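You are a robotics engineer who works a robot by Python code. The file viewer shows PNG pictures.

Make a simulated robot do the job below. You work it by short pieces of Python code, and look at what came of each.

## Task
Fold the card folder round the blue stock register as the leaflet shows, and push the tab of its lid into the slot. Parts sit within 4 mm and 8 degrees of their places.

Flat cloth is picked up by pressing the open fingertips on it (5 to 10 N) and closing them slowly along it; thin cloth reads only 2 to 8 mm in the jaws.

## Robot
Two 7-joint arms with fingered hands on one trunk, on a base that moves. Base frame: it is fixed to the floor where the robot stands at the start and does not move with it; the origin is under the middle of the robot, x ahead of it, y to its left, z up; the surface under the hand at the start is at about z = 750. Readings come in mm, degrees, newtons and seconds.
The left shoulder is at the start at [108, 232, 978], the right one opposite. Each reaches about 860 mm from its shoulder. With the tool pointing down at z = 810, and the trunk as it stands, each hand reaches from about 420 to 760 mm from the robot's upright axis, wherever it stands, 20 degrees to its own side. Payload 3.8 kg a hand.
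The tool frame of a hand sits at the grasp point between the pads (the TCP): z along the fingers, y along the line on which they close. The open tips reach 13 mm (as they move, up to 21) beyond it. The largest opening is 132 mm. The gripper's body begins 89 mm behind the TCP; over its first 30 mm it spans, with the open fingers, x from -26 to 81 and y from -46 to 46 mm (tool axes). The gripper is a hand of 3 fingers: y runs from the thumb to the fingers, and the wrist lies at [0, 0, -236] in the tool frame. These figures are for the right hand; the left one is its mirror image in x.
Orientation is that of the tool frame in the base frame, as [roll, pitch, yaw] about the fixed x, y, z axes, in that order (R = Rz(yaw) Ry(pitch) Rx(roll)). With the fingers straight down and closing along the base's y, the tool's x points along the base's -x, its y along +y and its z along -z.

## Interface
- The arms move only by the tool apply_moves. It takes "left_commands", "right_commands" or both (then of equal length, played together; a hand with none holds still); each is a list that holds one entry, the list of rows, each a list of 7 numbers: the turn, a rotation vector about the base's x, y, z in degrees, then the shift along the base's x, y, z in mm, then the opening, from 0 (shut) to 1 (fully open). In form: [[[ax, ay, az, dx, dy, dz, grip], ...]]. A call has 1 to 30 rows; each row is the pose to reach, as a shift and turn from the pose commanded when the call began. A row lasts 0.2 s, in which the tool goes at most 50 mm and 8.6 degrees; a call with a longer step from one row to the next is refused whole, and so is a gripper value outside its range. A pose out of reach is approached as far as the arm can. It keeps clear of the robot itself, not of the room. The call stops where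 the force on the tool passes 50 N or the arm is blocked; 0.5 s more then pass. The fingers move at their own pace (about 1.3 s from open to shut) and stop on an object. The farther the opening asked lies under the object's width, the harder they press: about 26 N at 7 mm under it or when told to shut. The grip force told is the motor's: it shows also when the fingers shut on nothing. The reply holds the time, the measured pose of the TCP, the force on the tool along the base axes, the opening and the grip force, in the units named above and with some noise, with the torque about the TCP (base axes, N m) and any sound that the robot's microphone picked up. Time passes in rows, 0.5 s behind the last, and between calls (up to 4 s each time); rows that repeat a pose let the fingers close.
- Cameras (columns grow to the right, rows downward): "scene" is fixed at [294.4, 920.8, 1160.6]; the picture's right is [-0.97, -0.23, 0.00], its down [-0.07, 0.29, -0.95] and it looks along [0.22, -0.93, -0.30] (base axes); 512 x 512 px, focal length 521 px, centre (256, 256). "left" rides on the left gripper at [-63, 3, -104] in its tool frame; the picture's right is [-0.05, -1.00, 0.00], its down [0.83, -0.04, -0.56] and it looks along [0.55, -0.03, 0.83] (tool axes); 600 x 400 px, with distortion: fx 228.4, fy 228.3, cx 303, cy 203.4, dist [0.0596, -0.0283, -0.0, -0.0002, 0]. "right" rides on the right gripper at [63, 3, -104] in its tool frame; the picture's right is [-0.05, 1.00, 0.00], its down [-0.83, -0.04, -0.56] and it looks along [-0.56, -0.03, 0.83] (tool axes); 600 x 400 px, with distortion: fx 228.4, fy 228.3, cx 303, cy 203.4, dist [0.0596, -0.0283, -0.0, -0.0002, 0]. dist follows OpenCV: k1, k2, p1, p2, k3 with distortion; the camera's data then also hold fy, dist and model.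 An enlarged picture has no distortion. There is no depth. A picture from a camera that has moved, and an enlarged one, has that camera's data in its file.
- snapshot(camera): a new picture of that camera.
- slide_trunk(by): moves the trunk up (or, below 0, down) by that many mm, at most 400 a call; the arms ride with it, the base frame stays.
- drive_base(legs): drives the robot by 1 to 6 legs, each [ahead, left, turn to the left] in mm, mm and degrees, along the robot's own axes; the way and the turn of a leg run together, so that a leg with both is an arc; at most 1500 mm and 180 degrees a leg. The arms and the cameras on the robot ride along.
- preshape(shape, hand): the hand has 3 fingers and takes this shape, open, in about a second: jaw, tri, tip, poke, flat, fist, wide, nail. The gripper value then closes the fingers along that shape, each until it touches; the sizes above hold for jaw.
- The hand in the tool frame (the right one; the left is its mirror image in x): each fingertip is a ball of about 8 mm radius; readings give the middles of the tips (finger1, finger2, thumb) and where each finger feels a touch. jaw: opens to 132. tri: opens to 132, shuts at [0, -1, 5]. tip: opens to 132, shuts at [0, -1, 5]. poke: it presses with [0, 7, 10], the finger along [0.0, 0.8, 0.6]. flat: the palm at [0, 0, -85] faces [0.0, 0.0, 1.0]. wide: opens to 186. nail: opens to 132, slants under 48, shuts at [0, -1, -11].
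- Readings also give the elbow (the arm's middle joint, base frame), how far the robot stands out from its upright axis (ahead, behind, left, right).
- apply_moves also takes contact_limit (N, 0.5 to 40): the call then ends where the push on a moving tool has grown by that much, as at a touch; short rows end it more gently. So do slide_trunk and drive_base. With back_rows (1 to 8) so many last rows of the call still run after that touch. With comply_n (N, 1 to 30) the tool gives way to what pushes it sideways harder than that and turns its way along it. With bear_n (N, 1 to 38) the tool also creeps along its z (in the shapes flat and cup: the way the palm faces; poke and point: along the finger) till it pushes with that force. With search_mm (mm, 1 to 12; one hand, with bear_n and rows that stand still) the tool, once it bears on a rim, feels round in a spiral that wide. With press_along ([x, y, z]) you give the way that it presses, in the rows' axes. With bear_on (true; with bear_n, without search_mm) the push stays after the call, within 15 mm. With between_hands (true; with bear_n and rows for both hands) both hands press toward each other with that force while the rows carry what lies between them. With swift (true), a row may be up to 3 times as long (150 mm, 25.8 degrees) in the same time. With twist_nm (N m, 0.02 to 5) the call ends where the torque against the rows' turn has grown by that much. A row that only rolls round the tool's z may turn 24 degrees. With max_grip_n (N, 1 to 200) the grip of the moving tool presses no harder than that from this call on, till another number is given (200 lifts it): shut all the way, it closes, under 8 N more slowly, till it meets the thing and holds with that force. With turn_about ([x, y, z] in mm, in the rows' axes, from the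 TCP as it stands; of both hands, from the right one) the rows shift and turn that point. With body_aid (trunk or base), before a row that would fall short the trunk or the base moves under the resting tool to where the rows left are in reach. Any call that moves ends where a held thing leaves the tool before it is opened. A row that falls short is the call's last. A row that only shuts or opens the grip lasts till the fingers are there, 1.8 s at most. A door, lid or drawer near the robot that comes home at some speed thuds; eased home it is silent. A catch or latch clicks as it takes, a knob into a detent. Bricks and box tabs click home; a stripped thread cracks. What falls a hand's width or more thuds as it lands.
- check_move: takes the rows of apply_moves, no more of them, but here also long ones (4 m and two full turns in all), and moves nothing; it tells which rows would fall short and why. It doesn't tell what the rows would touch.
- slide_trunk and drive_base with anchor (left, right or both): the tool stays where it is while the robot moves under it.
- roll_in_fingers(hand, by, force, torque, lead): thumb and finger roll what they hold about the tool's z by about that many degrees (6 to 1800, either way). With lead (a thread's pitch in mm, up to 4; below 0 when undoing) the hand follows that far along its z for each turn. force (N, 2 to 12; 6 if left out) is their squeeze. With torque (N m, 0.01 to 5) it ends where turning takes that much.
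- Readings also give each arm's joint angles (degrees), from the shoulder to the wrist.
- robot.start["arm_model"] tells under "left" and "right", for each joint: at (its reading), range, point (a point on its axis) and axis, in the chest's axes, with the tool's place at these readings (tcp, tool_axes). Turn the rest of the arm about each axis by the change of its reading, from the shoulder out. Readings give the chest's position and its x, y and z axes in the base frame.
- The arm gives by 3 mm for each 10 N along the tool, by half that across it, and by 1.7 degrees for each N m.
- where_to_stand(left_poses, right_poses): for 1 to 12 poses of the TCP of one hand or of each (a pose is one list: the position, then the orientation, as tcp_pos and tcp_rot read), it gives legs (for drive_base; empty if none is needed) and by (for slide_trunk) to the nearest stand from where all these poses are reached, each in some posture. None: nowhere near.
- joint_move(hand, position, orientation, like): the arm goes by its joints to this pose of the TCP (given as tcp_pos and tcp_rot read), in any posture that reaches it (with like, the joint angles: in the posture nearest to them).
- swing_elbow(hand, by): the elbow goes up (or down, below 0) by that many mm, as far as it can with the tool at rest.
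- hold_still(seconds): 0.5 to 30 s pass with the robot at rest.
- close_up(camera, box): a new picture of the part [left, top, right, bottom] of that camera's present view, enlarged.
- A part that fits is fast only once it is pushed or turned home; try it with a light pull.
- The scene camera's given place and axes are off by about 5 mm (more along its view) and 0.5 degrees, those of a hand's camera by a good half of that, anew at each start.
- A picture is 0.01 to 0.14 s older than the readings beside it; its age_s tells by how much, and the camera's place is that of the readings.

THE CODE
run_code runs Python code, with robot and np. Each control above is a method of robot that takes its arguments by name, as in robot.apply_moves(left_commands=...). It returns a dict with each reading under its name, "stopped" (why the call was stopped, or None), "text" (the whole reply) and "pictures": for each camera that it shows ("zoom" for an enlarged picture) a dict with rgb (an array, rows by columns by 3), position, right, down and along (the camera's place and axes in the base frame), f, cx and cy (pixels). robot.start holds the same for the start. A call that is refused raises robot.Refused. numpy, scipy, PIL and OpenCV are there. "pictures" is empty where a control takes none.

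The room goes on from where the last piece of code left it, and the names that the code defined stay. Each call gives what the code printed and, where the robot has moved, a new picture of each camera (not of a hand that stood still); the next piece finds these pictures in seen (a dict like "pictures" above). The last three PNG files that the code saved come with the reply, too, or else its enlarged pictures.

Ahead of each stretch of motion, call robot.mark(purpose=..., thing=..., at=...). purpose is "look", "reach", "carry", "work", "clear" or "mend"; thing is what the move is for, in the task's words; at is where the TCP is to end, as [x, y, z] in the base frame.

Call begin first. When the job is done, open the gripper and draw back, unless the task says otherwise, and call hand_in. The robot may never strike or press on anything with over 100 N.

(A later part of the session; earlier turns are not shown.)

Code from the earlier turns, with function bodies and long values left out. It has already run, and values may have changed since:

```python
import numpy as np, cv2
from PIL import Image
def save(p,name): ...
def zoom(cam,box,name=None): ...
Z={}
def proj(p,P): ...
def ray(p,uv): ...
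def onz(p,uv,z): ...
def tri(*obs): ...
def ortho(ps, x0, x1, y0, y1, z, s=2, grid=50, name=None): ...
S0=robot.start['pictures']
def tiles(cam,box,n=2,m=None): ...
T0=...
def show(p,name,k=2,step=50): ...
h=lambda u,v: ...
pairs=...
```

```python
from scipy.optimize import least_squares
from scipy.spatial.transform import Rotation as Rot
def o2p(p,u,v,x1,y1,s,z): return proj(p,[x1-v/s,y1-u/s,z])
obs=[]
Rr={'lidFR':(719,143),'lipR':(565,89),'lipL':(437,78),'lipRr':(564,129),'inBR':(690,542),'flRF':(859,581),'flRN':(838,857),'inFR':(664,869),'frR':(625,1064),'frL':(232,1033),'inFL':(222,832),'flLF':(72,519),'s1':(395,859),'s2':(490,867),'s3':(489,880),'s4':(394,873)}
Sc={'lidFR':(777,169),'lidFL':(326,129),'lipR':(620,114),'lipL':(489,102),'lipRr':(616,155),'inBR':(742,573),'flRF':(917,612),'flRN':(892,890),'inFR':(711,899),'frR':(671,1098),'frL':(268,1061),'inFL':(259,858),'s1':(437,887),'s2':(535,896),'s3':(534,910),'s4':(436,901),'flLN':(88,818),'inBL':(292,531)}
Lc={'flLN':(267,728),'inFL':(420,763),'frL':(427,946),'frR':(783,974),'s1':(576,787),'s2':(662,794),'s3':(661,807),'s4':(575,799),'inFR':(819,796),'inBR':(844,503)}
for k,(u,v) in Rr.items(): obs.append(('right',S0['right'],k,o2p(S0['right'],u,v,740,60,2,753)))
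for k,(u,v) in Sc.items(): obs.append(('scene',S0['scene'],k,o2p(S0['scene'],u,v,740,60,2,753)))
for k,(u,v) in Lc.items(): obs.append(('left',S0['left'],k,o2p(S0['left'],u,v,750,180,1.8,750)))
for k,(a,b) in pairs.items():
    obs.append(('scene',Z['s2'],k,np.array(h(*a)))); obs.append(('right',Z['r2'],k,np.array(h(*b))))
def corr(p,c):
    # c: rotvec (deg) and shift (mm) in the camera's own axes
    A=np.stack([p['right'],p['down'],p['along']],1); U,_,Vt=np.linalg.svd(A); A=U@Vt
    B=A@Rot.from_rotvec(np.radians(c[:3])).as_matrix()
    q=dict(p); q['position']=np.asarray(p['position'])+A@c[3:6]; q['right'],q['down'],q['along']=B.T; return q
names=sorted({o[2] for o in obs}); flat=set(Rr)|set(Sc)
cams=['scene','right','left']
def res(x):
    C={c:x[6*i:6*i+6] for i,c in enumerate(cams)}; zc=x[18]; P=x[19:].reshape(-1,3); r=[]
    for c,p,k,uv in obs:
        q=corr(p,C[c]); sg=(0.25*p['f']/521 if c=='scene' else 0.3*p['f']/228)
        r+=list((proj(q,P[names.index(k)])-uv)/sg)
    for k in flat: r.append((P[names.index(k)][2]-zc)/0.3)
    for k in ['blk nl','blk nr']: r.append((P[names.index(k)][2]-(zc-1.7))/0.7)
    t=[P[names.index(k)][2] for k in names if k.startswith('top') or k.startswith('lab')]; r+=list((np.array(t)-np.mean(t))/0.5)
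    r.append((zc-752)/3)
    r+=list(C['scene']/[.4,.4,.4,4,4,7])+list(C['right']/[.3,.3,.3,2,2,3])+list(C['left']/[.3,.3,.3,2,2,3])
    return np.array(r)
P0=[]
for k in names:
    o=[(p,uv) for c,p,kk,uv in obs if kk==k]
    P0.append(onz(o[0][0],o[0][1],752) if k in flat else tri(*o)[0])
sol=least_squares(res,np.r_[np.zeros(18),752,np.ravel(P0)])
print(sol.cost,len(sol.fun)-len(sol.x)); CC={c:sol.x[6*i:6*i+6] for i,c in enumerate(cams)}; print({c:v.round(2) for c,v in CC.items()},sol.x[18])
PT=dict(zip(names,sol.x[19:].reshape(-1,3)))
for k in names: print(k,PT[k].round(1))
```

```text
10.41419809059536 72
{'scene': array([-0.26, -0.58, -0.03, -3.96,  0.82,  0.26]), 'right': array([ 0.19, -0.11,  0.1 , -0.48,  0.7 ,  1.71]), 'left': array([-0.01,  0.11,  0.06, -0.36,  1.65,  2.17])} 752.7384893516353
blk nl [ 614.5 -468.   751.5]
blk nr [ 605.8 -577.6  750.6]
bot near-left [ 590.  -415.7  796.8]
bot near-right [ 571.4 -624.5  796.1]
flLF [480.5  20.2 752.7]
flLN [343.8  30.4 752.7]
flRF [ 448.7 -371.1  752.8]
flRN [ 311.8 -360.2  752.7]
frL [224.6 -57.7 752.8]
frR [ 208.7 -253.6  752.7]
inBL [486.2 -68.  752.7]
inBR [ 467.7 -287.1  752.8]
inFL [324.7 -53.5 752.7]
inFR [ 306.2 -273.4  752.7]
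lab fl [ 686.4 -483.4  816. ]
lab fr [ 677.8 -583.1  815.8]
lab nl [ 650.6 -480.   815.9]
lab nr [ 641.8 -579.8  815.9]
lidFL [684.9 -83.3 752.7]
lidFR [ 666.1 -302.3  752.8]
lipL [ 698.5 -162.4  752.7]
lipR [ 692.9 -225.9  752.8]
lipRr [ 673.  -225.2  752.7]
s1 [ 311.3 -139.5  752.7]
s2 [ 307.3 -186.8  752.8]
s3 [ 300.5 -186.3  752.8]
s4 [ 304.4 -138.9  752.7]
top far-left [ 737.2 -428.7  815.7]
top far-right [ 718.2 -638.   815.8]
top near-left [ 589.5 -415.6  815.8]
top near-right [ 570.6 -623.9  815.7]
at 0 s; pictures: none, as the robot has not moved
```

```python
a=zoom('right',[410,130,510,230]); b=zoom('right',[105,165,205,265]); c=zoom('left',[100,125,200,225]); d=zoom('left',[405,160,505,260])
Image.fromarray(np.vstack([np.hstack([a['rgb'],b['rgb']]),np.hstack([c['rgb'],d['rgb']])]).astype(np.uint8)).save('a.png')
def orthoF(ps,c,yaw,u0,u1,v0,v1,z,s=2,grid=20,name=None):
    if isinstance(ps,dict): ps=[ps]
    us=u1-np.arange(int((u1-u0)*s))/s; vs=v1-np.arange(int((v1-v0)*s))/s
    U,V=np.meshgrid(us,vs,indexing='ij'); ca,sa=np.cos(np.radians(yaw)),np.sin(np.radians(yaw))
    P=np.stack([c[0]+U*ca-V*sa,c[1]+U*sa+V*ca,np.full_like(U,z)],-1)
    out=np.zeros(U.shape+(3,),np.uint8)
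    for p in ps:
        uv=(proj(p,P)-0.5).astype(np.float32); im=np.asarray(p['rgb']).astype(np.uint8)
        w=cv2.remap(im,uv[...,0],uv[...,1],cv2.INTER_CUBIC)
        m=(uv[...,0]>=0)&(uv[...,1]>=0)&(uv[...,0]<im.shape[1]-1)&(uv[...,1]<im.shape[0]-1)
        out[m]=w[m]
    if grid:
        for x in range(int(np.ceil(u0/grid))*grid,int(u1)+1,grid):
            for y in range(int(np.ceil(v0/grid))*grid,int(v1)+1,grid):
                cv2.drawMarker(out,(int(round((v1-y)*s)),int(round((u1-x)*s))),(0,255,255),cv2.MARKER_CROSS,3,1)
            cv2.putText(out,str(x),(2,int((u1-x)*s)+4),0,0.35,(255,255,0),1)
        for y in range(int(np.ceil(v0/grid))*grid,int(v1)+1,grid):
            cv2.putText(out,str(y),(int((v1-y)*s)-10,12),0,0.35,(255,255,0),1)
    if name: Image.fromarray(out).save(name)
    return out
FC=np.mean([PT[k] for k in ['inBL','inBR','inFL','inFR']],0); FY=-4.87
def toF(P,c=None,yaw=None):
    c=FC if c is None else c; yaw=FY if yaw is None else yaw
    return Rot.from_euler('z',-yaw,degrees=True).apply(np.asarray(P)-[c[0],c[1],0])
def frF(P,c=None,yaw=None):
    c=FC if c is None else c; yaw=FY if yaw is None else yaw
    return Rot.from_euler('z',yaw,degrees=True).apply(np.asarray(P,float))+[c[0],c[1],0]
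print(FC)
for k in names: print(k,toF(PT[k]).round(1))
orthoF([corr(p,CC['scene']) for p in [S0['scene']]+T0['scene']],FC,FY,-200,340,-220,220,752.7,2,name='b.png')
o=orthoF([corr(p,CC['scene']) for p in [S0['scene']]+T0['scene']],FC,FY,-200,340,-220,220,752.7,4,grid=0).astype(float).mean(2)
from scipy.signal import find_peaks
from scipy.ndimage import gaussian_filter1d as g1
pr=g1(o[:,(220-90)*4:(220-40)*4].mean(1),3); print('u creases',340-find_peaks(-pr,prominence=3)[0]/4)
pr=g1(o[:,(220-15)*4:(220+15)*4].mean(1),3); print('u creases mid',340-find_peaks(-pr,prominence=3)[0]/4)
pr=g1(o[(340-50)*4:(340+50)*4].mean(0),4); print('v creases',220-find_peaks(-pr,prominence=5)[0]/4)
o=orthoF([corr(p,CC['left']) for p in [S0['left']]+T0['left']],FC,FY,-200,340,-220,220,752.7,4,grid=0).astype(float).mean(2)
pr=g1(o[(340-50)*4:(340+50)*4].mean(0),4); print('v creases',220-find_peaks(-pr,prominence=5)[0]/4)
pr=g1(o[:,(220-90)*4:(220-40)*4].mean(1),3); print('u creases',340-find_peaks(-pr,prominence=3)[0]/4)
```

```text
[ 396.20916139 -170.48019694  752.72106356]
blk nl [ 242.8 -277.9  751.5]
blk nr [ 243.4 -387.9  750.6]
bot near-left [ 213.9 -227.9  796.8]
bot near-right [ 213.1 -437.5  796.1]
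flLF [ 67.8 197.1 752.7]
flLN [-69.3 195.7 752.7]
flRF [  69.4 -195.5  752.8]
flRN [ -68.  -196.2  752.7]
frL [-180.5   97.8  752.8]
frR [-179.8  -98.7  752.7]
inBL [ 81.  109.8 752.7]
inBR [  81.1 -110.1  752.8]
inFL [-81.2 110.5 752.7]
inFR [ -80.9 -110.1  752.7]
lab fl [ 315.7 -287.1  816. ]
lab fr [ 315.6 -387.2  815.8]
lab nl [ 279.8 -286.9  815.9]
lab nr [ 279.4 -387.   815.9]
lidFL [280.2 111.3 752.7]
lidFR [ 280.1 -108.4  752.8]
lipL [300.5  33.7 752.7]
lipR [300.3 -30.1 752.8]
lipRr [280.5 -31.1 752.7]
s1 [-87.3  23.7 752.7]
s2 [-87.2 -23.8 752.8]
s3 [-94.  -23.9 752.8]
s4 [-94.1  23.7 752.7]
top far-left [ 361.7 -228.3  815.7]
top far-right [ 360.5 -438.5  815.8]
top near-left [ 213.4 -227.8  815.8]
top near-right [ 212.3 -436.9  815.7]
u creases [ 282.25  201.5   113.25   82.75  -82.25 -110.5  -179.25 -190.75]
u creases mid [ 300.5   279.75  201.    113.25   82.5   -81.75  -88.    -92.75 -110.5
 -179.25]
v creases [ 198.75  136.5   110.5  -109.75 -135.25]
v creases [ 198.    136.25  110.25  -65.75 -110.   -135.5 ]
u creases [ -82.25 -110.5  -179.  ]
at 0 s; pictures: a.png, b.png
```

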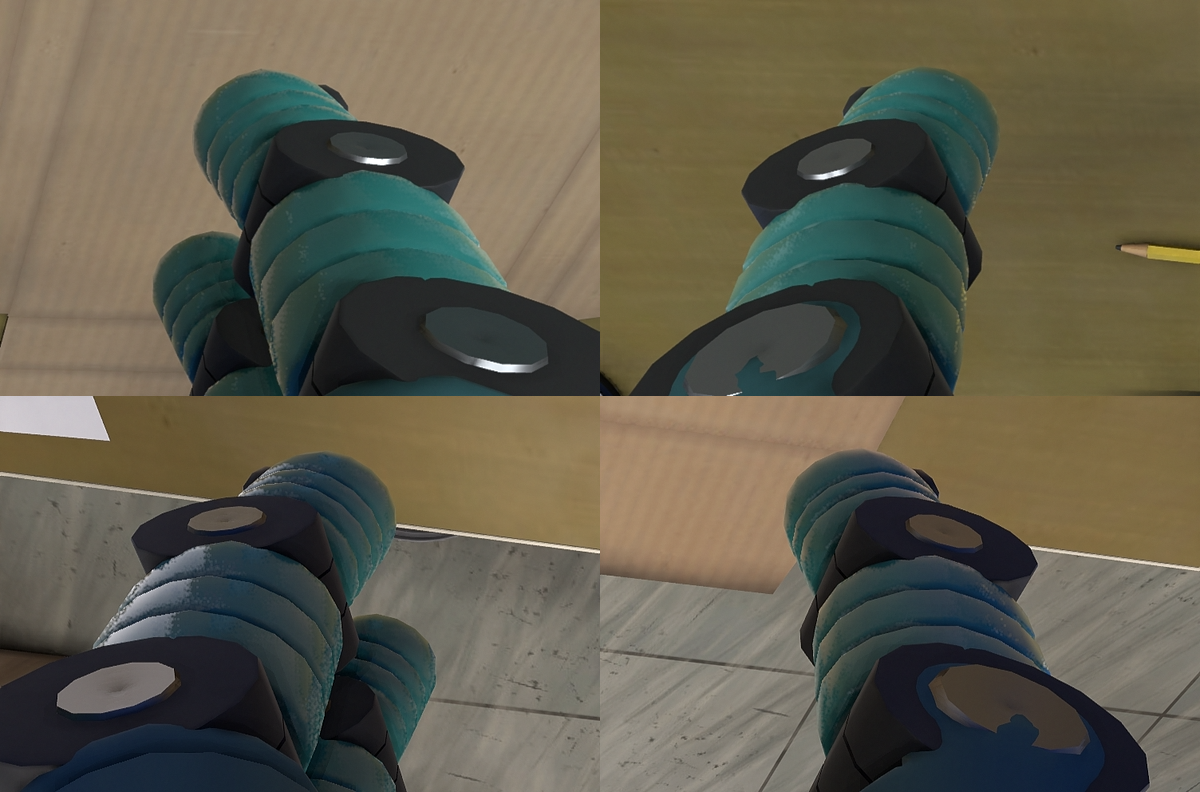

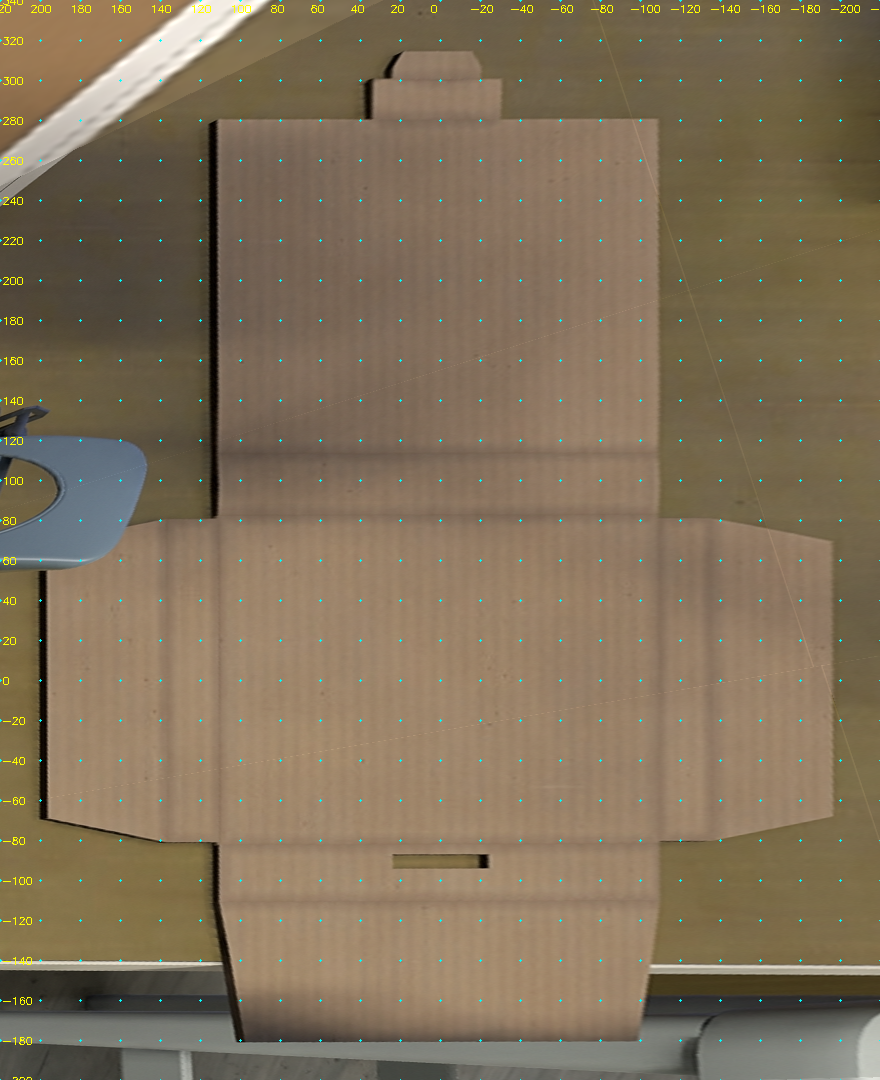

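```python
Z['p3']=zoom('scene',[84,188,134,238]); Z['p4']=zoom('scene',[0,280,60,356]);Z['p2']=zoom('scene',[34,210,90,266])
show(Z['p3'],'a.png'); show(Z['p4'],'b.png'); show(Z['p2'],'c.png')
```

```text
at 0 s; pictures: a.png, b.png, c.png
```

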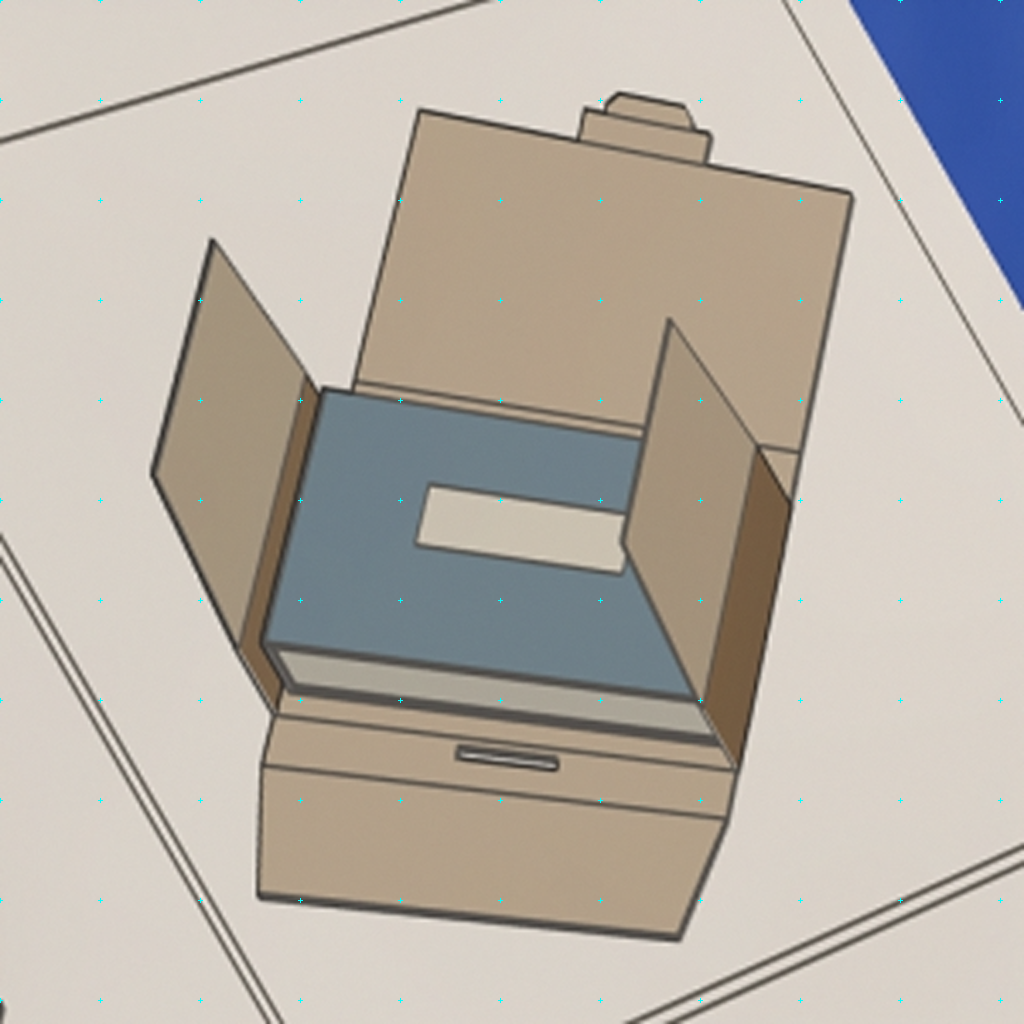

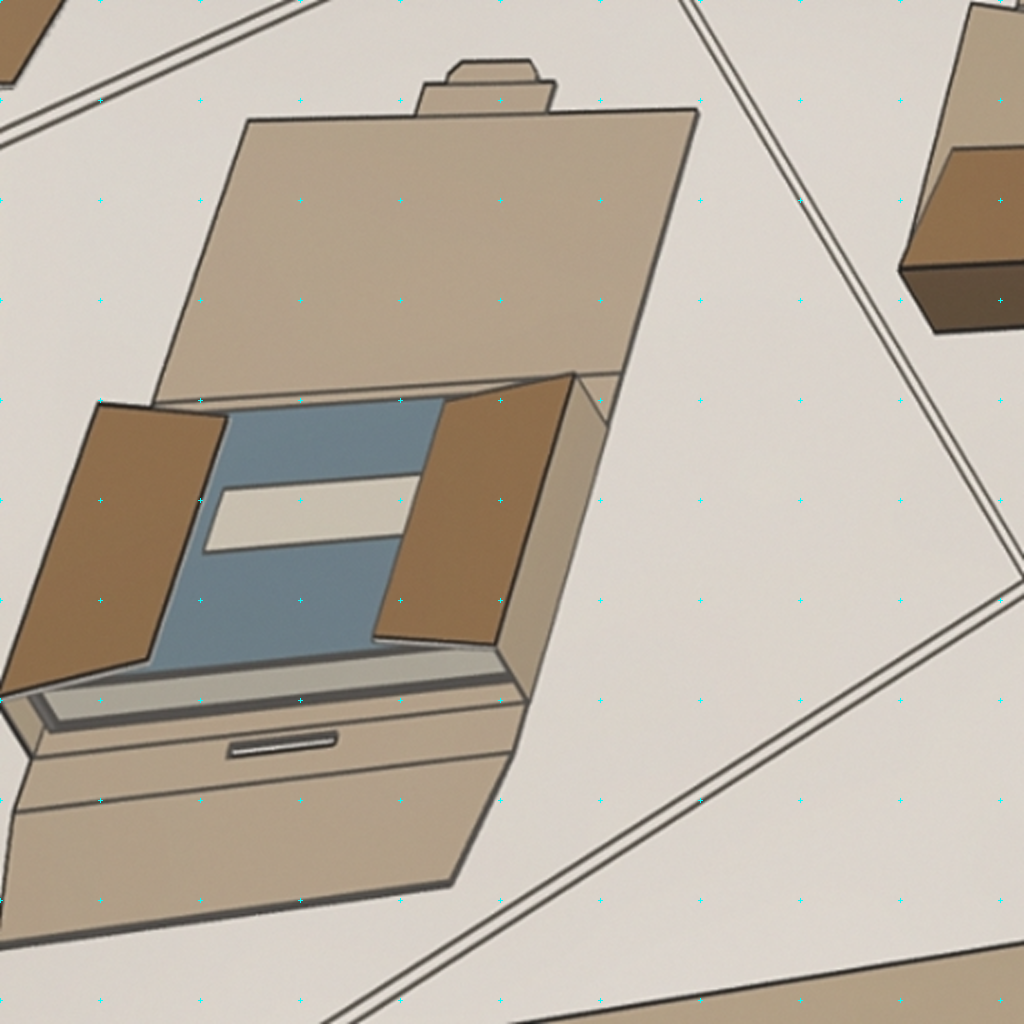

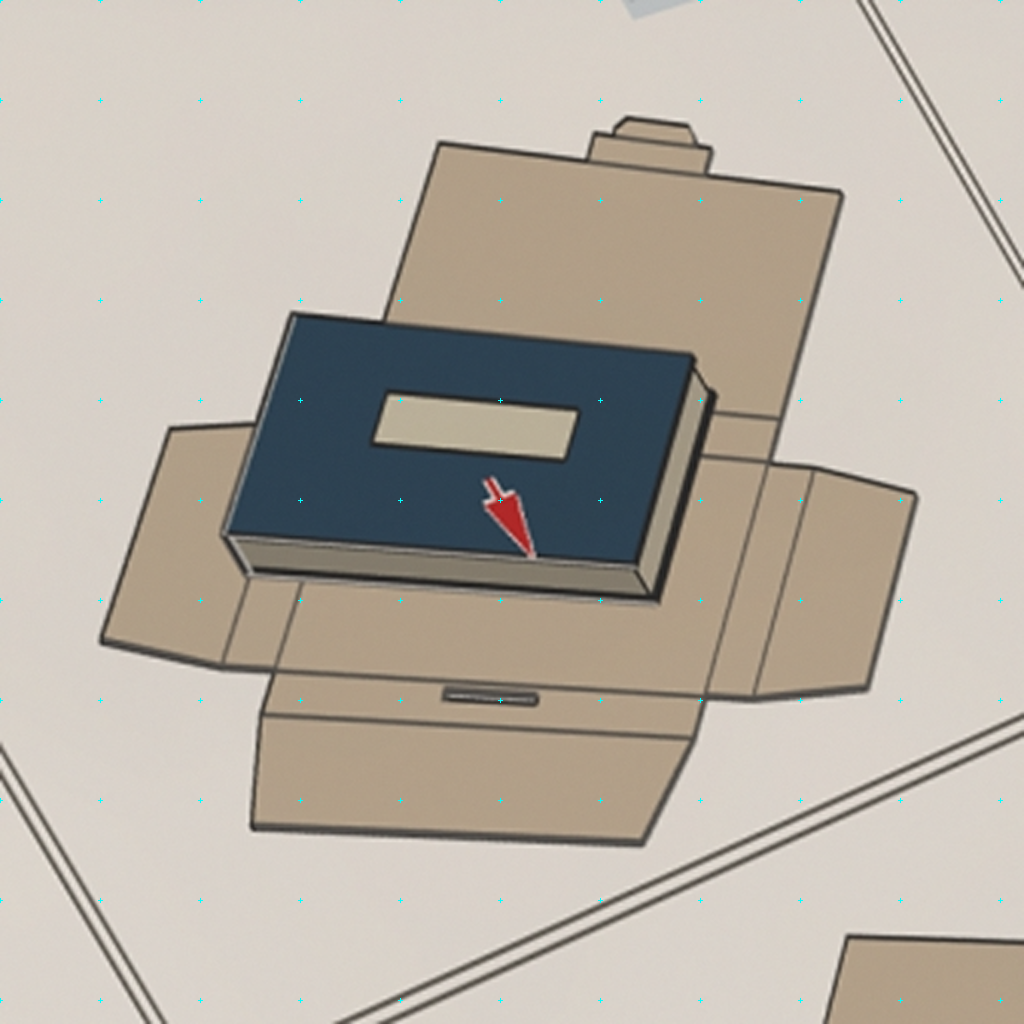

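```python
src=np.array([(420,111),(852,193),(356,382),(800,452),(274,714),(736,769),(264,765),(726,819),(259,893),(680,936)],float)
dst=np.array([(280,110),(280,-110),(113.2,110),(113.2,-110),(-82.3,110),(-82.3,-110),(-110.5,110),(-110.5,-110),(-180,98.3),(-180,-98.3)])
H,_=cv2.findHomography(src,dst); f=lambda H,p:cv2.perspectiveTransform(np.array([p],float),H)[0]
print((f(H,src)-dst).round(1).T); print(f(H,[(287,693),(500,718),(715,744)]))
src=np.array([(248,121),(697,110),(154,403),(621,373),(32,758),(527,702),(15,811),(512,752),(451,881)],float)
dst=np.array([(280,110),(280,-110),(113.2,110),(113.2,-110),(-82.3,110),(-82.3,-110),(-110.5,110),(-110.5,-110),(-180,-98.3)])
H,_=cv2.findHomography(src,dst)
print((f(H,src)-dst).round(1).T); print(f(H,[(50,731),(300,703),(511,679)]))
AM=robot.start['arm_model']
def fk(side,q,full=False):
    m=AM[side]; R=np.eye(3); t=np.zeros(3); pts=[]; axs=[]
    for i in range(7):
        a=np.array(m['axis'][i]); a=a/np.linalg.norm(a); p=np.array(m['point'][i])
        pts.append(R@p+t); axs.append(R@a)
        th=np.radians(q[i]-m['at'][i]); K=np.array([[0,-a[2],a[1]],[a[2],0,-a[0]],[-a[1],a[0],0]])
        Ri=np.eye(3)+np.sin(th)*K+(1-np.cos(th))*K@K
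        t=t+R@(p-Ri@p); R=R@Ri
    pos=R@np.array(m['tcp'])+t; Rt=R@np.array(m['tool_axes']).T
    return (pos,Rt,np.array(pts),np.array(axs)) if full else (pos,Rt)
st=robot.start
Cp=np.array(st['chest position']); Ca=np.array(st['chest axes']).T
for s in ['left','right']:
    p,R,pts,ax=fk(s,st[s+'_joint angles'],True); print(Ca@p+Cp,(Ca@R).round(2)); print((pts@Ca.T+Cp).round(0))
```

```text
[[ 0.2  0.  -0.5 -0.3  0.6  1.1  0.1 -0.3 -0.3 -0.5]
 [ 0.3 -0.2 -0.3 -0.   0.5  0.3 -0.5  0.4 -0.  -0.4]]
[[-69.24949616 107.03279105]
 [-68.51576711   7.99294745]
 [-68.18387716 -96.93520096]]
[[ 0.1 -0.1 -0.1 -0.  -0.1  0.3  0.2  0.2 -0.4]
 [ 0.3 -0.1 -0.4  0.1  0.3 -0.1 -0.2  0.2  0. ]]
[[-68.57553025 106.42663748]
 [-68.04011884  -1.63959257]
 [-67.33999064 -98.98938653]]
[369.99538456 -37.77899459 975.89390135] [[-1. -0. -0.]
 [-0.  1.  0.]
 [ 0.  0. -1.]]
[[  77.  173.  956.]
 [ 108.  231.  977.]
 [ 200.  238. 1004.]
 [ 415.  226. 1080.]
 [ 419.  140. 1129.]
 [ 370.  -38. 1212.]
 [ 370.  -38. 1157.]]
[ 274.22014168 -426.85274586  998.33393119] [[-1. -0.  0.]
 [-0.  1.  0.]
 [-0.  0. -1.]]
[[  77. -175.  956.]
 [  69. -240.  977.]
 [  52. -331. 1006.]
 [  38. -541. 1091.]
 [ 117. -521. 1148.]
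 [ 274. -427. 1235.]
 [ 274. -427. 1180.]]
at 0 s; pictures: none, as the robot has not moved
```

```python
def Rm(rpy): return Rot.from_euler('xyz',rpy,degrees=True).as_matrix()
def rpy(R): return Rot.from_matrix(R).as_euler('xyz',degrees=True)
def Rz(a): return Rot.from_euler('z',a,degrees=True).as_matrix()
def Rax(ax,a): ax=np.asarray(ax,float); return Rot.from_rotvec(ax/np.linalg.norm(ax)*np.radians(a)).as_matrix()
def Ryz(y,z):
    z=np.asarray(z,float); z=z/np.linalg.norm(z); y=np.asarray(y,float); y=y-z*(y@z); y/=np.linalg.norm(y); return np.stack([np.cross(y,z),y,z],1)
def P6(p,R): return [float(a) for a in list(p)+list(rpy(R))]
BC=np.mean([PT[k] for k in names if k.startswith('top')],0); print(BC)
Rb=Rz(-5.2)@Ryz([1,0,0],[0,0,-1])
RF=Rz(FY)
g=P6([BC[0],BC[1],810],Rb); pl=P6(frF([5,0,765]),RF@Ryz([1,0,0],[0,0,-1]))
def wts(**k):
    try: r=robot.where_to_stand(**k); print(r['text'])
    except Exception as e: print('ERR',e)
wts(right_poses=[g]); wts(right_poses=[pl]); wts(right_poses=[g,pl])
Rr_=RF@Ryz([0,1,0],[0,0,-1]); Rl_=RF@Ryz([0,-1,0],[0,0,-1])
sr=P6(frF([0,-200,765]),Rr_); sl=P6(frF([-20,200,765]),Rl_); lid=P6(frF([220,-115,765]),Rr_)
tab=P6(frF([-100,0,765]),RF@Ryz([1,0,0],[0,0,-1])); fr=P6(frF([-170,0,740]),RF@Ryz([1,0,0],[0,0,-1]))
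wts(right_poses=[g,pl,sr,lid,tab],left_poses=[sl])
wts(right_poses=[pl,sr,lid,tab,fr],left_poses=[sl,tab])
wts(right_poses=[pl,sr,lid,tab],left_poses=[sl,tab])
```

```text
[ 653.87784907 -526.54573496  815.75927086]
legs: [[150.0, -150.0, 0.0]]
by: 100.0
legs: []
by: 0.0
legs: [[150.0, -150.0, 0.0]]
by: 100.0
legs: [[75.0, -150.0, 0.0], [0.0, 0.0, 30.0]]
by: 200.0
legs: [[75.0, -75.0, 0.0]]
by: 200.0
legs: []
by: -100.0
at 0 s; pictures: scene
```

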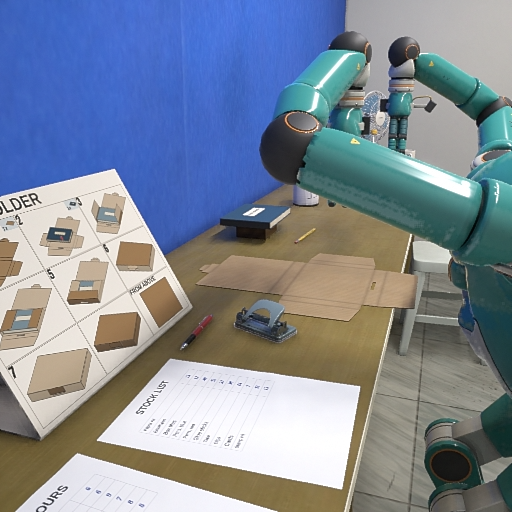

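```python
LIM={s:np.array(AM[s]['range']) for s in AM}
def ik(side,p,R,chest,q0,iters=120,wn=0.02,qref=None):
    Cp,Ca=chest; pt=Ca.T@(np.asarray(p)-Cp); Rt=Ca.T@R
    q=np.array(q0,float); lo,hi=LIM[side].T
    for it in range(iters):
        pos,Rc,pts,ax=fk(side,q,True)
        e=np.r_[(pt-pos)/200,Rot.from_matrix(Rt@Rc.T).as_rotvec()]
        J=np.vstack([np.cross(ax,pos-pts).T/200,ax.T])
        if np.linalg.norm(e)<1e-3 and it>12: break
        mid=(lo+hi)/2; x=(q-mid)/((hi-lo)/2); gr=-x**5*0.15
        w=np.ones(7)
        for rep in range(2):
            Jw=J*w; Jp=Jw.T@np.linalg.inv(Jw@Jw.T+1e-3*np.eye(6))
            dq=w*(Jp@e+ (np.eye(7)-Jp@Jw)@gr*(1 if it<iters-30 else 0))
            bl=((q>=hi-1e-6)&(dq>0))|((q<=lo+1e-6)&(dq<0))
            if not bl.any(): break
            w[bl]=0
        n=np.abs(dq).max(); dq*=min(1,0.25/max(n,1e-9))
        q=np.clip(q+np.degrees(dq),lo,hi)
    pos,Rc,pts,ax=fk(side,q,True)
    return q,np.linalg.norm(pt-pos),np.degrees(np.linalg.norm(Rot.from_matrix(Rt@Rc.T).as_rotvec())),Ca@pts[3]+Cp
def chest_at(D,v0,yaw=0,dz=0):
    b=frF([-D,v0,0]); R=Rz(FY+yaw)
    return (b+R@np.array([63.4,0.4,967.8+dz]),R@Ca)
def rep(side,p,R,ch,q0,name=''):
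    q,e,a,el=ik(side,p,R,ch,q0); m=np.minimum(q-LIM[side][:,0],LIM[side][:,1]-q)
    print(f'{name:8s}{side[0]} e={e:.0f},{a:.0f} q={q.round(0)} marg={m.min():.0f}(J{m.argmin()+1}) elbowF={toF(el).round(0)}'); return q
qR0=st['right_joint angles']; qL0=st['left_joint angles']
qRn=[30,45,40,100,0,80,0]
print(toF([-2.6,-1.4,0]))
for D,v0 in [(410,0),(410,-60),(470,0),(530,0)]:
    ch=chest_at(D,v0); print('--',D,v0)
    for nm,p,R in [('grasp',[BC[0],BC[1],810],Rb),('grasp2',[BC[0],BC[1],810],Rz(180)@Rb),('place',frF([5,0,765]),Rb),('place2',frF([5,0,765]),Rz(180)@Rb),('sideR',frF([0,-200,765]),Rr_),('lid',frF([200,-115,765]),Rr_),('tab',frF([-100,0,765]),Rb)]:
        rep('right',p,R,ch,qR0,nm)
    rep('left',frF([-20,200,765]),Rl_,ch,qL0,'sideL'); rep('left',frF([-20,200,765]),Rr_,ch,qL0,'sideL2')
```

```text
[-411.72351556  134.61280379    0.        ]
-- 410 0
grasp   r e=51,18 q=[-44. 147.  64.  48. -47.  73. 172.] marg=0(J2) elbowF=[ -79. -415. 1053.]
grasp2  r e=60,12 q=[-55. 147.  96.  51. -81.  84.  20.] marg=0(J2) elbowF=[ -75. -419. 1028.]
place   r e=63,43 q=[-10. 147.  30. 135.   4.   4. 172.] marg=0(J2) elbowF=[-128. -408. 1147.]
place2  r e=73,18 q=[-33. 147.  76. 122. -76.  56.  87.] marg=0(J2) elbowF=[ -90. -405. 1094.]
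sideR   r e=0,0 q=[-40. 135.  79. 124. -77.  75. 160.] marg=12(J7) elbowF=[-126. -462. 1071.]
lid     r e=117,20 q=[-56. 147.  98.  82. -84.  79. 149.] marg=0(J2) elbowF=[ -75. -420. 1026.]
tab     r e=210,85 q=[-66. 107. 125. 144. -46.  37. 172.] marg=0(J1) elbowF=[-261. -540. 1067.]
sideL   l e=0,0 q=[120.  85. -77. 137. -81.  83. 169.] marg=3(J7) elbowF=[-104.  486. 1031.]
sideL2  l e=0,0 q=[102.  81. -56. 137. -83.  93. -10.] marg=7(J4) elbowF=[-98. 488. 984.]
-- 410 -60
grasp   r e=54,24 q=[-42. 147.  63.  55. -42.  68. 172.] marg=0(J2) elbowF=[ -81. -474. 1059.]
grasp2  r e=79,16 q=[-48. 147.  85.  58. -75.  79.  28.] marg=0(J2) elbowF=[ -77. -474. 1048.]
place   r e=75,49 q=[-22. 147.  45. 137.   5.  -9. 172.] marg=0(J2) elbowF=[-105. -467. 1118.]
place2  r e=176,32 q=[-35. 147.  81. 113. -79.  63. 102.] marg=0(J2) elbowF=[ -89. -465. 1092.]
sideR   r e=0,0 q=[-40. 145.  81. 122. -76.  75. 168.] marg=2(J2) elbowF=[ -88. -477. 1073.]
lid     r e=156,26 q=[-57. 147. 101.  85. -88.  76. 157.] marg=0(J2) elbowF=[ -75. -480. 1024.]
tab     r e=137,26 q=[-38. 147.  88. 131.  97. -62. 113.] marg=0(J2) elbowF=[ -85. -467. 1082.]
sideL   l e=0,0 q=[113.  97. -73. 137. -81.  83. 157.] marg=7(J4) elbowF=[-162.  461. 1034.]
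sideL2  l e=0,0 q=[ 91.  93. -47. 136. -82.  90. -22.] marg=8(J4) elbowF=[-158.  465.  997.]
-- 470 0
grasp   r e=91,26 q=[-55. 147.  92.  51. -83.  76. 172.] marg=0(J2) elbowF=[-135. -419. 1028.]
grasp2  r e=91,21 q=[-51. 147.  87.  48. -77.  73.  19.] marg=0(J2) elbowF=[-136. -416. 1039.]
place   r e=69,44 q=[-16. 147.  35. 123.  -2.  12. 172.] marg=0(J2) elbowF=[-175. -408. 1131.]
place2  r e=117,21 q=[-57. 147. 103. 110. -88.  75.  86.] marg=0(J2) elbowF=[-135. -420. 1025.]
sideR   r e=0,0 q=[-42. 140.  79. 111. -75.  76. 151.] marg=7(J2) elbowF=[-164. -441. 1067.]
lid     r e=154,25 q=[-58. 147. 100.  74. -88.  76. 144.] marg=0(J2) elbowF=[-135. -421. 1021.]
tab     r e=310,74 q=[-66.  92. 147. 144. -30.  77. 172.] marg=0(J1) elbowF=[-410. -542. 1091.]
sideL   l e=0,0 q=[119.  80. -77. 124. -82.  85. 161.] marg=11(J7) elbowF=[-144.  471. 1023.]
sideL2  l e=0,0 q=[105.  78. -60. 124. -85.  93. -18.] marg=20(J4) elbowF=[-140.  473.  983.]
-- 530 0
grasp   r e=136,32 q=[-51. 147.  87.  48. -86.  68. 172.] marg=0(J2) elbowF=[-196. -417. 1038.]
grasp2  r e=113,29 q=[-52. 147.  88.  48. -80.  65.  18.] marg=0(J2) elbowF=[-196. -417. 1034.]
place   r e=78,45 q=[-23. 147.  41. 112.  -7.  18. 172.] marg=0(J2) elbowF=[-222. -409. 1112.]
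place2  r e=114,22 q=[-59. 147. 104. 105. -89.  70.  77.] marg=0(J2) elbowF=[-195. -422. 1018.]
sideR   r e=0,0 q=[-44. 147.  80.  95. -74.  77. 142.] marg=0(J2) elbowF=[-201. -415. 1058.]
lid     r e=173,30 q=[-59. 147. 102.  71. -91.  70. 140.] marg=0(J2) elbowF=[-195. -422. 1016.]
tab     r e=64,43 q=[-11. 147.  31. 132.   3.   6. 172.] marg=0(J2) elbowF=[-245. -408. 1143.]
sideL   l e=0,0 q=[119.  75. -77. 111. -83.  86. 153.] marg=19(J7) elbowF=[-182.  451. 1016.]
sideL2  l e=0,0 q=[109.  73. -63. 110. -86.  93. -27.] marg=22(J6) elbowF=[-180.  452.  981.]
at 0 s; pictures: none, as the robot has not moved
```

```python
def ikbest(side,p,R,ch,seeds=None):
    best=None
    for q0 in seeds or [[105,70,-60,100,-80,90,j] for j in (-120,0,120)]:
        q,e,a,el=ik(side,p,R,ch,q0); m=np.minimum(q-LIM[side][:,0],LIM[side][:,1]-q).min()
        sc=e+3*a-0.02*m
        if best is None or sc<best[0]: best=(sc,q)
    return best[1]
def repb(side,p,R,ch,name=''): return rep(side,p,R,ch,ikbest(side,p,R,ch),name)
for D,v0 in [(410,0),(410,-60),(470,0),(530,0)]:
    ch=chest_at(D,v0); print('--',D,v0)
    for nm,p,R in [('grasp',[BC[0],BC[1],810],Rb),('grasp2',[BC[0],BC[1],810],Rz(180)@Rb),('place',frF([5,0,765]),Rb),('place2',frF([5,0,765]),Rz(180)@Rb),('sideR',frF([0,-200,765]),Rr_),('lid',frF([200,-115,765]),Rr_),('tab',frF([-100,0,765]),Rb)]:
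        repb('right',p,R,ch,nm)
print(onz(S0['left'],(255,195),100),onz(S0['left'],(318,200),200),onz(S0['left'],(253,168),80))
```

```text
-- 410 0
grasp   r e=0,0 q=[ 124.   58.  -78.   43.  -84.   95. -167.] marg=5(J7) elbowF=[  -8. -369. 1015.]
grasp2  r e=0,0 q=[124.  58. -80.  43. -83.  95.  13.] marg=20(J6) elbowF=[  -9. -369. 1017.]
place   r e=0,0 q=[128.  45. -80. 115. -83.  85. -82.] marg=29(J4) elbowF=[  14. -298. 1022.]
place2  r e=0,0 q=[128.  45. -80. 115. -82.  85.  98.] marg=29(J4) elbowF=[  14. -298. 1022.]
sideR   r e=0,0 q=[116.  83. -73. 133. -82.  86. 167.] marg=5(J7) elbowF=[ -98. -482. 1020.]
lid     r e=0,0 q=[125.  53. -82.  80. -82.  87. 145.] marg=27(J7) elbowF=[   4. -340. 1012.]
tab     r e=0,0 q=[130.  41. -78. 132. -82.  84. -61.] marg=12(J4) elbowF=[  18. -274. 1026.]
-- 410 -60
grasp   r e=0,0 q=[ 125.   55.  -79.   47.  -84.   95. -159.] marg=13(J7) elbowF=[-1.000e+00 -4.100e+02  1.017e+03]
grasp2  r e=0,0 q=[126.  55. -81.  47. -82.  94.  21.] marg=21(J6) elbowF=[-1.00e+00 -4.10e+02  1.02e+03]
place   r e=0,0 q=[131.  35. -80. 106. -82.  85. -81.] marg=30(J6) elbowF=[  21. -298. 1022.]
place2  r e=0,0 q=[131.  35. -81. 105. -82.  85.  99.] marg=30(J6) elbowF=[  21. -298. 1023.]
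sideR   r e=0,0 q=[ 150.   70. -112.  130.  -76.   66.  172.] marg=0(J7) elbowF=[ -66. -468. 1116.]
lid     r e=0,0 q=[127.  44. -83.  74. -81.  87. 148.] marg=24(J7) elbowF=[  17. -351. 1012.]
tab     r e=0,0 q=[132.  31. -79. 122. -82.  84. -60.] marg=22(J4) elbowF=[  20. -273. 1028.]
-- 470 0
grasp   r e=18,7 q=[ 126.   50.  -83.   26.  -84.   89. -172.] marg=0(J7) elbowF=[ -51. -323. 1014.]
grasp2  r e=25,2 q=[128.  41. -87.  10. -80.  93.  -4.] marg=8(J4) elbowF=[ -41. -278. 1009.]
place   r e=0,0 q=[128.  45. -81. 103. -82.  86. -94.] marg=29(J6) elbowF=[ -44. -295. 1018.]
place2  r e=0,0 q=[128.  45. -81. 103. -82.  86.  86.] marg=29(J6) elbowF=[ -44. -294. 1018.]
sideR   r e=0,0 q=[118.  79. -76. 120. -82.  86. 158.] marg=14(J7) elbowF=[-138. -465. 1017.]
lid     r e=0,0 q=[125.  43. -82.  58. -83.  89. 132.] marg=26(J6) elbowF=[ -42. -291. 1002.]
tab     r e=0,0 q=[129.  45. -79. 123. -83.  85. -73.] marg=21(J4) elbowF=[ -45. -293. 1024.]
-- 530 0
grasp   r e=42,14 q=[ 124.   46.  -74.   21.  -94.   83. -172.] marg=0(J7) elbowF=[-105. -306. 1004.]
grasp2  r e=79,4 q=[126.  44. -78.  16. -89.  93.   1.] marg=14(J4) elbowF=[-103. -292. 1010.]
place   r e=0,0 q=[ 128.   42.  -81.   89.  -82.   87. -105.] marg=28(J6) elbowF=[-101. -279. 1014.]
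place2  r e=0,0 q=[128.  42. -81.  89. -82.  87.  75.] marg=28(J6) elbowF=[-101. -279. 1013.]
sideR   r e=0,0 q=[119.  73. -78. 106. -83.  87. 150.] marg=22(J7) elbowF=[-175. -442. 1015.]
lid     r e=7,0 q=[128.  25. -83.  16. -83.  91. 109.] marg=14(J4) elbowF=[ -99. -187.  989.]
tab     r e=0,0 q=[128.  45. -80. 112. -83.  86. -85.] marg=29(J6) elbowF=[-106. -298. 1021.]
[-183.07997523  175.37703262  100.        ] [-131.93130912 -132.97173218  200.        ] [-44.46113511 179.29067674  80.        ]
at 0 s; pictures: none, as the robot has not moved
```

```python
sc=corr(S0['scene'],CC['scene'])
print('chair foot',onz(sc,(403,353),0).round(0),'wheel',onz(sc,(450,490),0).round(0))
print('punch',[toF(onz(sc,uv,751)).round(0) for uv in [(235,326),(280,343),(297,335)]], toF(onz(corr(S0['left'],CC['left']),(190,42),751)).round(0), toF(onz(corr(S0['left'],CC['left']),(135,10),751)).round(0))
print('leaflet',[toF(onz(sc,uv,751)).round(0) for uv in [(192,308),(40,440)]])
rc=corr(S0['right'],CC['right'])
print('wall',[toF(onz(rc,uv,751)).round(0) for uv in [(100,315),(360,319),(200,316)]])
print('pencil',[toF(onz(rc,uv,755)).round(0) for uv in [(212,228),(301,237)]],'cup',toF(onz(rc,(75,262),751)).round(0))
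Rb2=Rz(180)@Rb
for D in (445,455,465):
    ch=chest_at(D,0)
    for z in (880,850,812): repb('right',[BC[0],BC[1],z],Rb2,ch,f'{D} {z}')
ch=chest_at(450,0)
def Rside(side,tilt,thumb_out=True,yaw=0):
    sg=1 if side=='right' else -1   # inward direction along v
    t=np.radians(tilt); z=[0,sg*np.sin(t),-np.cos(t)]; y=np.array([0,sg*np.cos(t),np.sin(t)])
    return RF@Rz(yaw)@Ryz(y if thumb_out else -y,z)
for tilt in (0,20,45,60):
    for to in (True,False):
        repb('right',frF([-10,-200,770]),Rside('right',tilt,to),ch,f'sd {tilt}{to}')
        repb('right',frF([-10,-70,790]),Rside('right',tilt,to),ch,f'in {tilt}{to}')
        repb('right',frF([200,-115,770]),Rside('right',tilt,to),ch,f'lid {tilt}{to}')
        repb('right',frF([-165,-95,740]),Rside('right',tilt,to),ch,f'fr {tilt}{to}')
```

```text
chair foot [  160. -1326.     0.] wheel [  39. -469.    0.]
punch [array([123., 278., 751.]), array([ 27., 316., 751.]), array([  8., 278., 751.])] [ 10. 269. 751.] [ 30. 324. 751.]
leaflet [array([232., 229., 751.]), array([235., 655., 751.])]
wall [array([ 442., -782.,  751.]), array([449., -94., 751.]), array([ 445., -525.,  751.])]
pencil [array([ 134., -436.,  755.]), array([ 153., -262.,  755.])] cup [ 240. -745.  751.]
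445 880 r e=19,1 q=[133.  46. -80.  16. -88. 102.  -0.] marg=13(J6) elbowF=[ -26. -297. 1049.]
445 850 r e=14,1 q=[130.  46. -81.  16. -86.  99.  -0.] marg=14(J4) elbowF=[ -23. -298. 1033.]
445 812 r e=9,0 q=[127.  45. -82.  16. -84.  96.  -0.] marg=14(J4) elbowF=[ -20. -298. 1013.]
455 880 r e=26,2 q=[133.  46. -79.  16. -88. 101.  -0.] marg=14(J6) elbowF=[ -35. -296. 1048.]
455 850 r e=22,1 q=[130.  46. -80.  16. -87.  99.  -0.] marg=14(J4) elbowF=[ -32. -297. 1033.]
455 812 r e=18,1 q=[127.  45. -81.  16. -86.  95.  -0.] marg=14(J4) elbowF=[ -29. -298. 1013.]
465 880 r e=33,2 q=[134.  42. -83.   8. -86. 100.  -4.] marg=6(J4) elbowF=[ -41. -273. 1047.]
465 850 r e=23,3 q=[131.  43. -88.  10. -79.  96.  -3.] marg=8(J4) elbowF=[ -39. -280. 1030.]
465 812 r e=26,1 q=[127.  45. -80.  16. -87.  95.  -0.] marg=14(J4) elbowF=[ -39. -297. 1013.]
sd 0Truer e=0,0 q=[118.  81. -75. 126. -81.  86. 162.] marg=10(J7) elbowF=[-129. -474. 1022.]
in 0Truer e=0,0 q=[ 151.   58. -107.  118.  -69.   68.  172.] marg=0(J7) elbowF=[ -76. -343. 1129.]
lid 0Truer e=0,0 q=[126.  47. -82.  66. -82.  89. 136.] marg=26(J6) elbowF=[ -27. -310. 1009.]
fr 0Truer e=14,10 q=[ 170.   49. -134.  140.  -60.   37.  172.] marg=0(J1) elbowF=[-112. -294. 1202.]
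sd 0Falser e=0,0 q=[115.  81. -71. 126. -82.  88. -18.] marg=18(J4) elbowF=[-128. -475. 1014.]
in 0Falser e=0,0 q=[127.  58. -77. 118. -79.  88.  -2.] marg=26(J4) elbowF=[ -50. -366. 1032.]
lid 0Falser e=0,0 q=[125.  47. -81.  66. -83.  89. -44.] marg=26(J6) elbowF=[ -26. -310. 1006.]
fr 0Falser e=13,4 q=[ 94.  44. -46. 144. -87. 115.  28.] marg=0(J4) elbowF=[ -56. -347.  857.]
sd 20Truer e=0,0 q=[ 99.  93. -60. 126. -72.  70. 146.] marg=18(J4) elbowF=[-190. -519. 1006.]
in 20Truer e=0,0 q=[119.  72. -73. 124. -78.  69. 169.] marg=3(J7) elbowF=[ -92. -438. 1016.]
lid 20Truer e=0,0 q=[118.  56. -74.  70. -72.  78. 129.] marg=37(J6) elbowF=[ -45. -368.  986.]
fr 20Truer e=24,9 q=[  69.   43.  -19.  144.  -91.  115. -172.] marg=0(J4) elbowF=[-135. -389.  763.]
sd 20Falser e=0,0 q=[ 91.  91. -49. 126. -74.  73. -33.] marg=18(J4) elbowF=[-189. -520.  988.]
in 20Falser e=0,0 q=[110.  70. -61. 124. -81.  76. -10.] marg=20(J4) elbowF=[ -88. -438.  982.]
lid 20Falser e=0,0 q=[116.  56. -70.  70. -75.  80. -50.] marg=35(J6) elbowF=[ -44. -368.  977.]
fr 20Falser e=25,8 q=[ 68.  43. -19. 144. -91. 115.   4.] marg=0(J4) elbowF=[-136. -389.  762.]
sd 45Truer e=0,0 q=[ 75. 102. -49. 120. -44.  51. 112.] marg=24(J4) elbowF=[-243. -541. 1006.]
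in 45Truer e=0,0 q=[ 96.  84. -60. 127. -67.  47. 148.] marg=17(J4) elbowF=[-153. -499.  973.]
lid 45Truer e=0,0 q=[107.  63. -68.  70. -51.  67. 112.] marg=48(J6) elbowF=[ -69. -412.  949.]
fr 45Truer e=23,7 q=[ 37.  45.   3. 144. -88.  92. 153.] marg=0(J4) elbowF=[-288. -449.  714.]
sd 45Falser e=0,0 q=[ 70. 101. -43. 120. -45.  51. -67.] marg=24(J4) elbowF=[-244. -542. 1001.]
in 45Falser e=0,0 q=[ 86.  80. -46. 126. -72.  53. -29.] marg=18(J4) elbowF=[-154. -499.  938.]
lid 45Falser e=0,0 q=[102.  61. -59.  70. -57.  70. -66.] marg=45(J6) elbowF=[ -70. -410.  931.]
fr 45Falser e=22,7 q=[ 37.  59.  -3. 144. -85.  77. -28.] marg=0(J4) elbowF=[-279. -496.  770.]
sd 60Truer e=0,0 q=[ 61. 101. -43. 115. -23.  49.  88.] marg=29(J4) elbowF=[-252. -546.  992.]
in 60Truer e=0,0 q=[ 81.  86. -52. 125. -50.  36. 124.] marg=19(J4) elbowF=[-181. -517.  945.]
lid 60Truer e=0,0 q=[ 99.  62. -63.  66. -37.  65.  99.] marg=50(J6) elbowF=[ -80. -421.  918.]
fr 60Truer e=9,3 q=[ 20.  63.   0. 144. -77.  57. 133.] marg=0(J4) elbowF=[-346. -523.  794.]
sd 60Falser e=0,0 q=[ 57. 100. -38. 115. -24.  50. -90.] marg=29(J4) elbowF=[-254. -547.  987.]
in 60Falser e=0,0 q=[ 71.  81. -39. 124. -58.  42. -49.] marg=20(J4) elbowF=[-187. -516.  911.]
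lid 60Falser e=0,0 q=[ 94.  60. -53.  66. -45.  68. -78.] marg=47(J6) elbowF=[ -82. -419.  899.]
fr 60Falser e=9,3 q=[ 20.  63.   0. 144. -77.  57. -47.] marg=0(J4) elbowF=[-346. -523.  794.]
at 0 s; pictures: none, as the robot has not moved
```

```python
last=robot.start
def brief(r):
    global last; last=r
    print('t',r.get('clock'),'stopped:',r.get('stopped'))
    for s in ['left','right']:
        if s+'_tcp_pos' in r:
            print(' ',s[0],'F',toF(r[s+'_tcp_pos']).round(1),'rot',r[s+'_tcp_rot'],'f',r[s+'_contact_force'],'tq',r[s+'_ft_torque'],'op',r[s+'_opening'],'g',r[s+'_grip_force'],'q',np.round(r[s+'_joint angles']).astype(int).tolist(),'tips',r[s+'_fingertips'])
    known=('clock','tcp_pos','tcp_rot','contact_force','ft_torque','opening','grip_force','shape','fingertips','joint angles','elbow','trunk travel','robot x','stands out','chest ')
    for l in r['text'].split('\n'):
        if not any(k in l.split(':')[0] for k in known): print('  >',l)
def chest(r=None):
    r=r or last; return (np.array(r['chest position']),np.array(r['chest axes']).T)
tgt=frF([-408,-10,0]); cur=np.array([-2.6,-1.4,0]); dth=FY-0.1
d=Rz(-0.1-dth/2)@(tgt-cur); print(tgt,d)
for z in (890,850,812): repb('right',[BC[0],BC[1],z],Rb2,chest_at(408,-10),str(z))
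robot.mark(purpose='reach',thing='blue stock register',at=[float(BC[0]),float(BC[1]),810.])
r=robot.drive_base(legs=[[float(d[0]),float(d[1]),float(dth)]]); brief(r); print(r['robot x, y, heading'],toF(r['robot x, y, heading']),r['chest position'])
```

```text
[ -11.16686346 -145.80684346    0.        ] [  -2.55008419 -144.63825448    0.        ]
890     r e=0,0 q=[134.  55. -83.  34. -82. 103.  10.] marg=12(J6) elbowF=[  -4. -351. 1057.]
850     r e=0,0 q=[129.  57. -81.  41. -82.  99.  13.] marg=16(J6) elbowF=[  -6. -369. 1038.]
812     r e=0,0 q=[125.  58. -80.  45. -83.  95.  15.] marg=20(J6) elbowF=[  -7. -379. 1019.]
t 2.2 stopped: None
  l F [-36.4 -49.6 976.8] rot [-180.0, 0.1, 174.9] f [0.1, 0.1, 0.1] tq [0.03, -0.01, 0.02] op 131.7 g 0.0 q [139, 34, -51, 100, -67, 114, 16] tips [[-11.7, 74.3, 5.4], [11.8, 73.9, 4.8], [-0.1, -74.4, 4.3]]
  r F [-133.2 -438.   999.6] rot [179.8, 0.3, 175.0] f [0.5, -0.3, -0.1] tq [-0.01, -0.02, 0.0] op 131.9 g 0.1 q [-66, 88, 138, 116, -53, 115, 121] tips [[11.6, 74.1, 5.1], [-12.3, 74.6, 4.9], [0.3, -74.4, 3.9]]
[-9.5, -148.5, -5.1] [-406.11051797  -12.54192518   -5.1       ] [51.0, -151.0, 968.6]
at 2 s; pictures: scene, right, left
```

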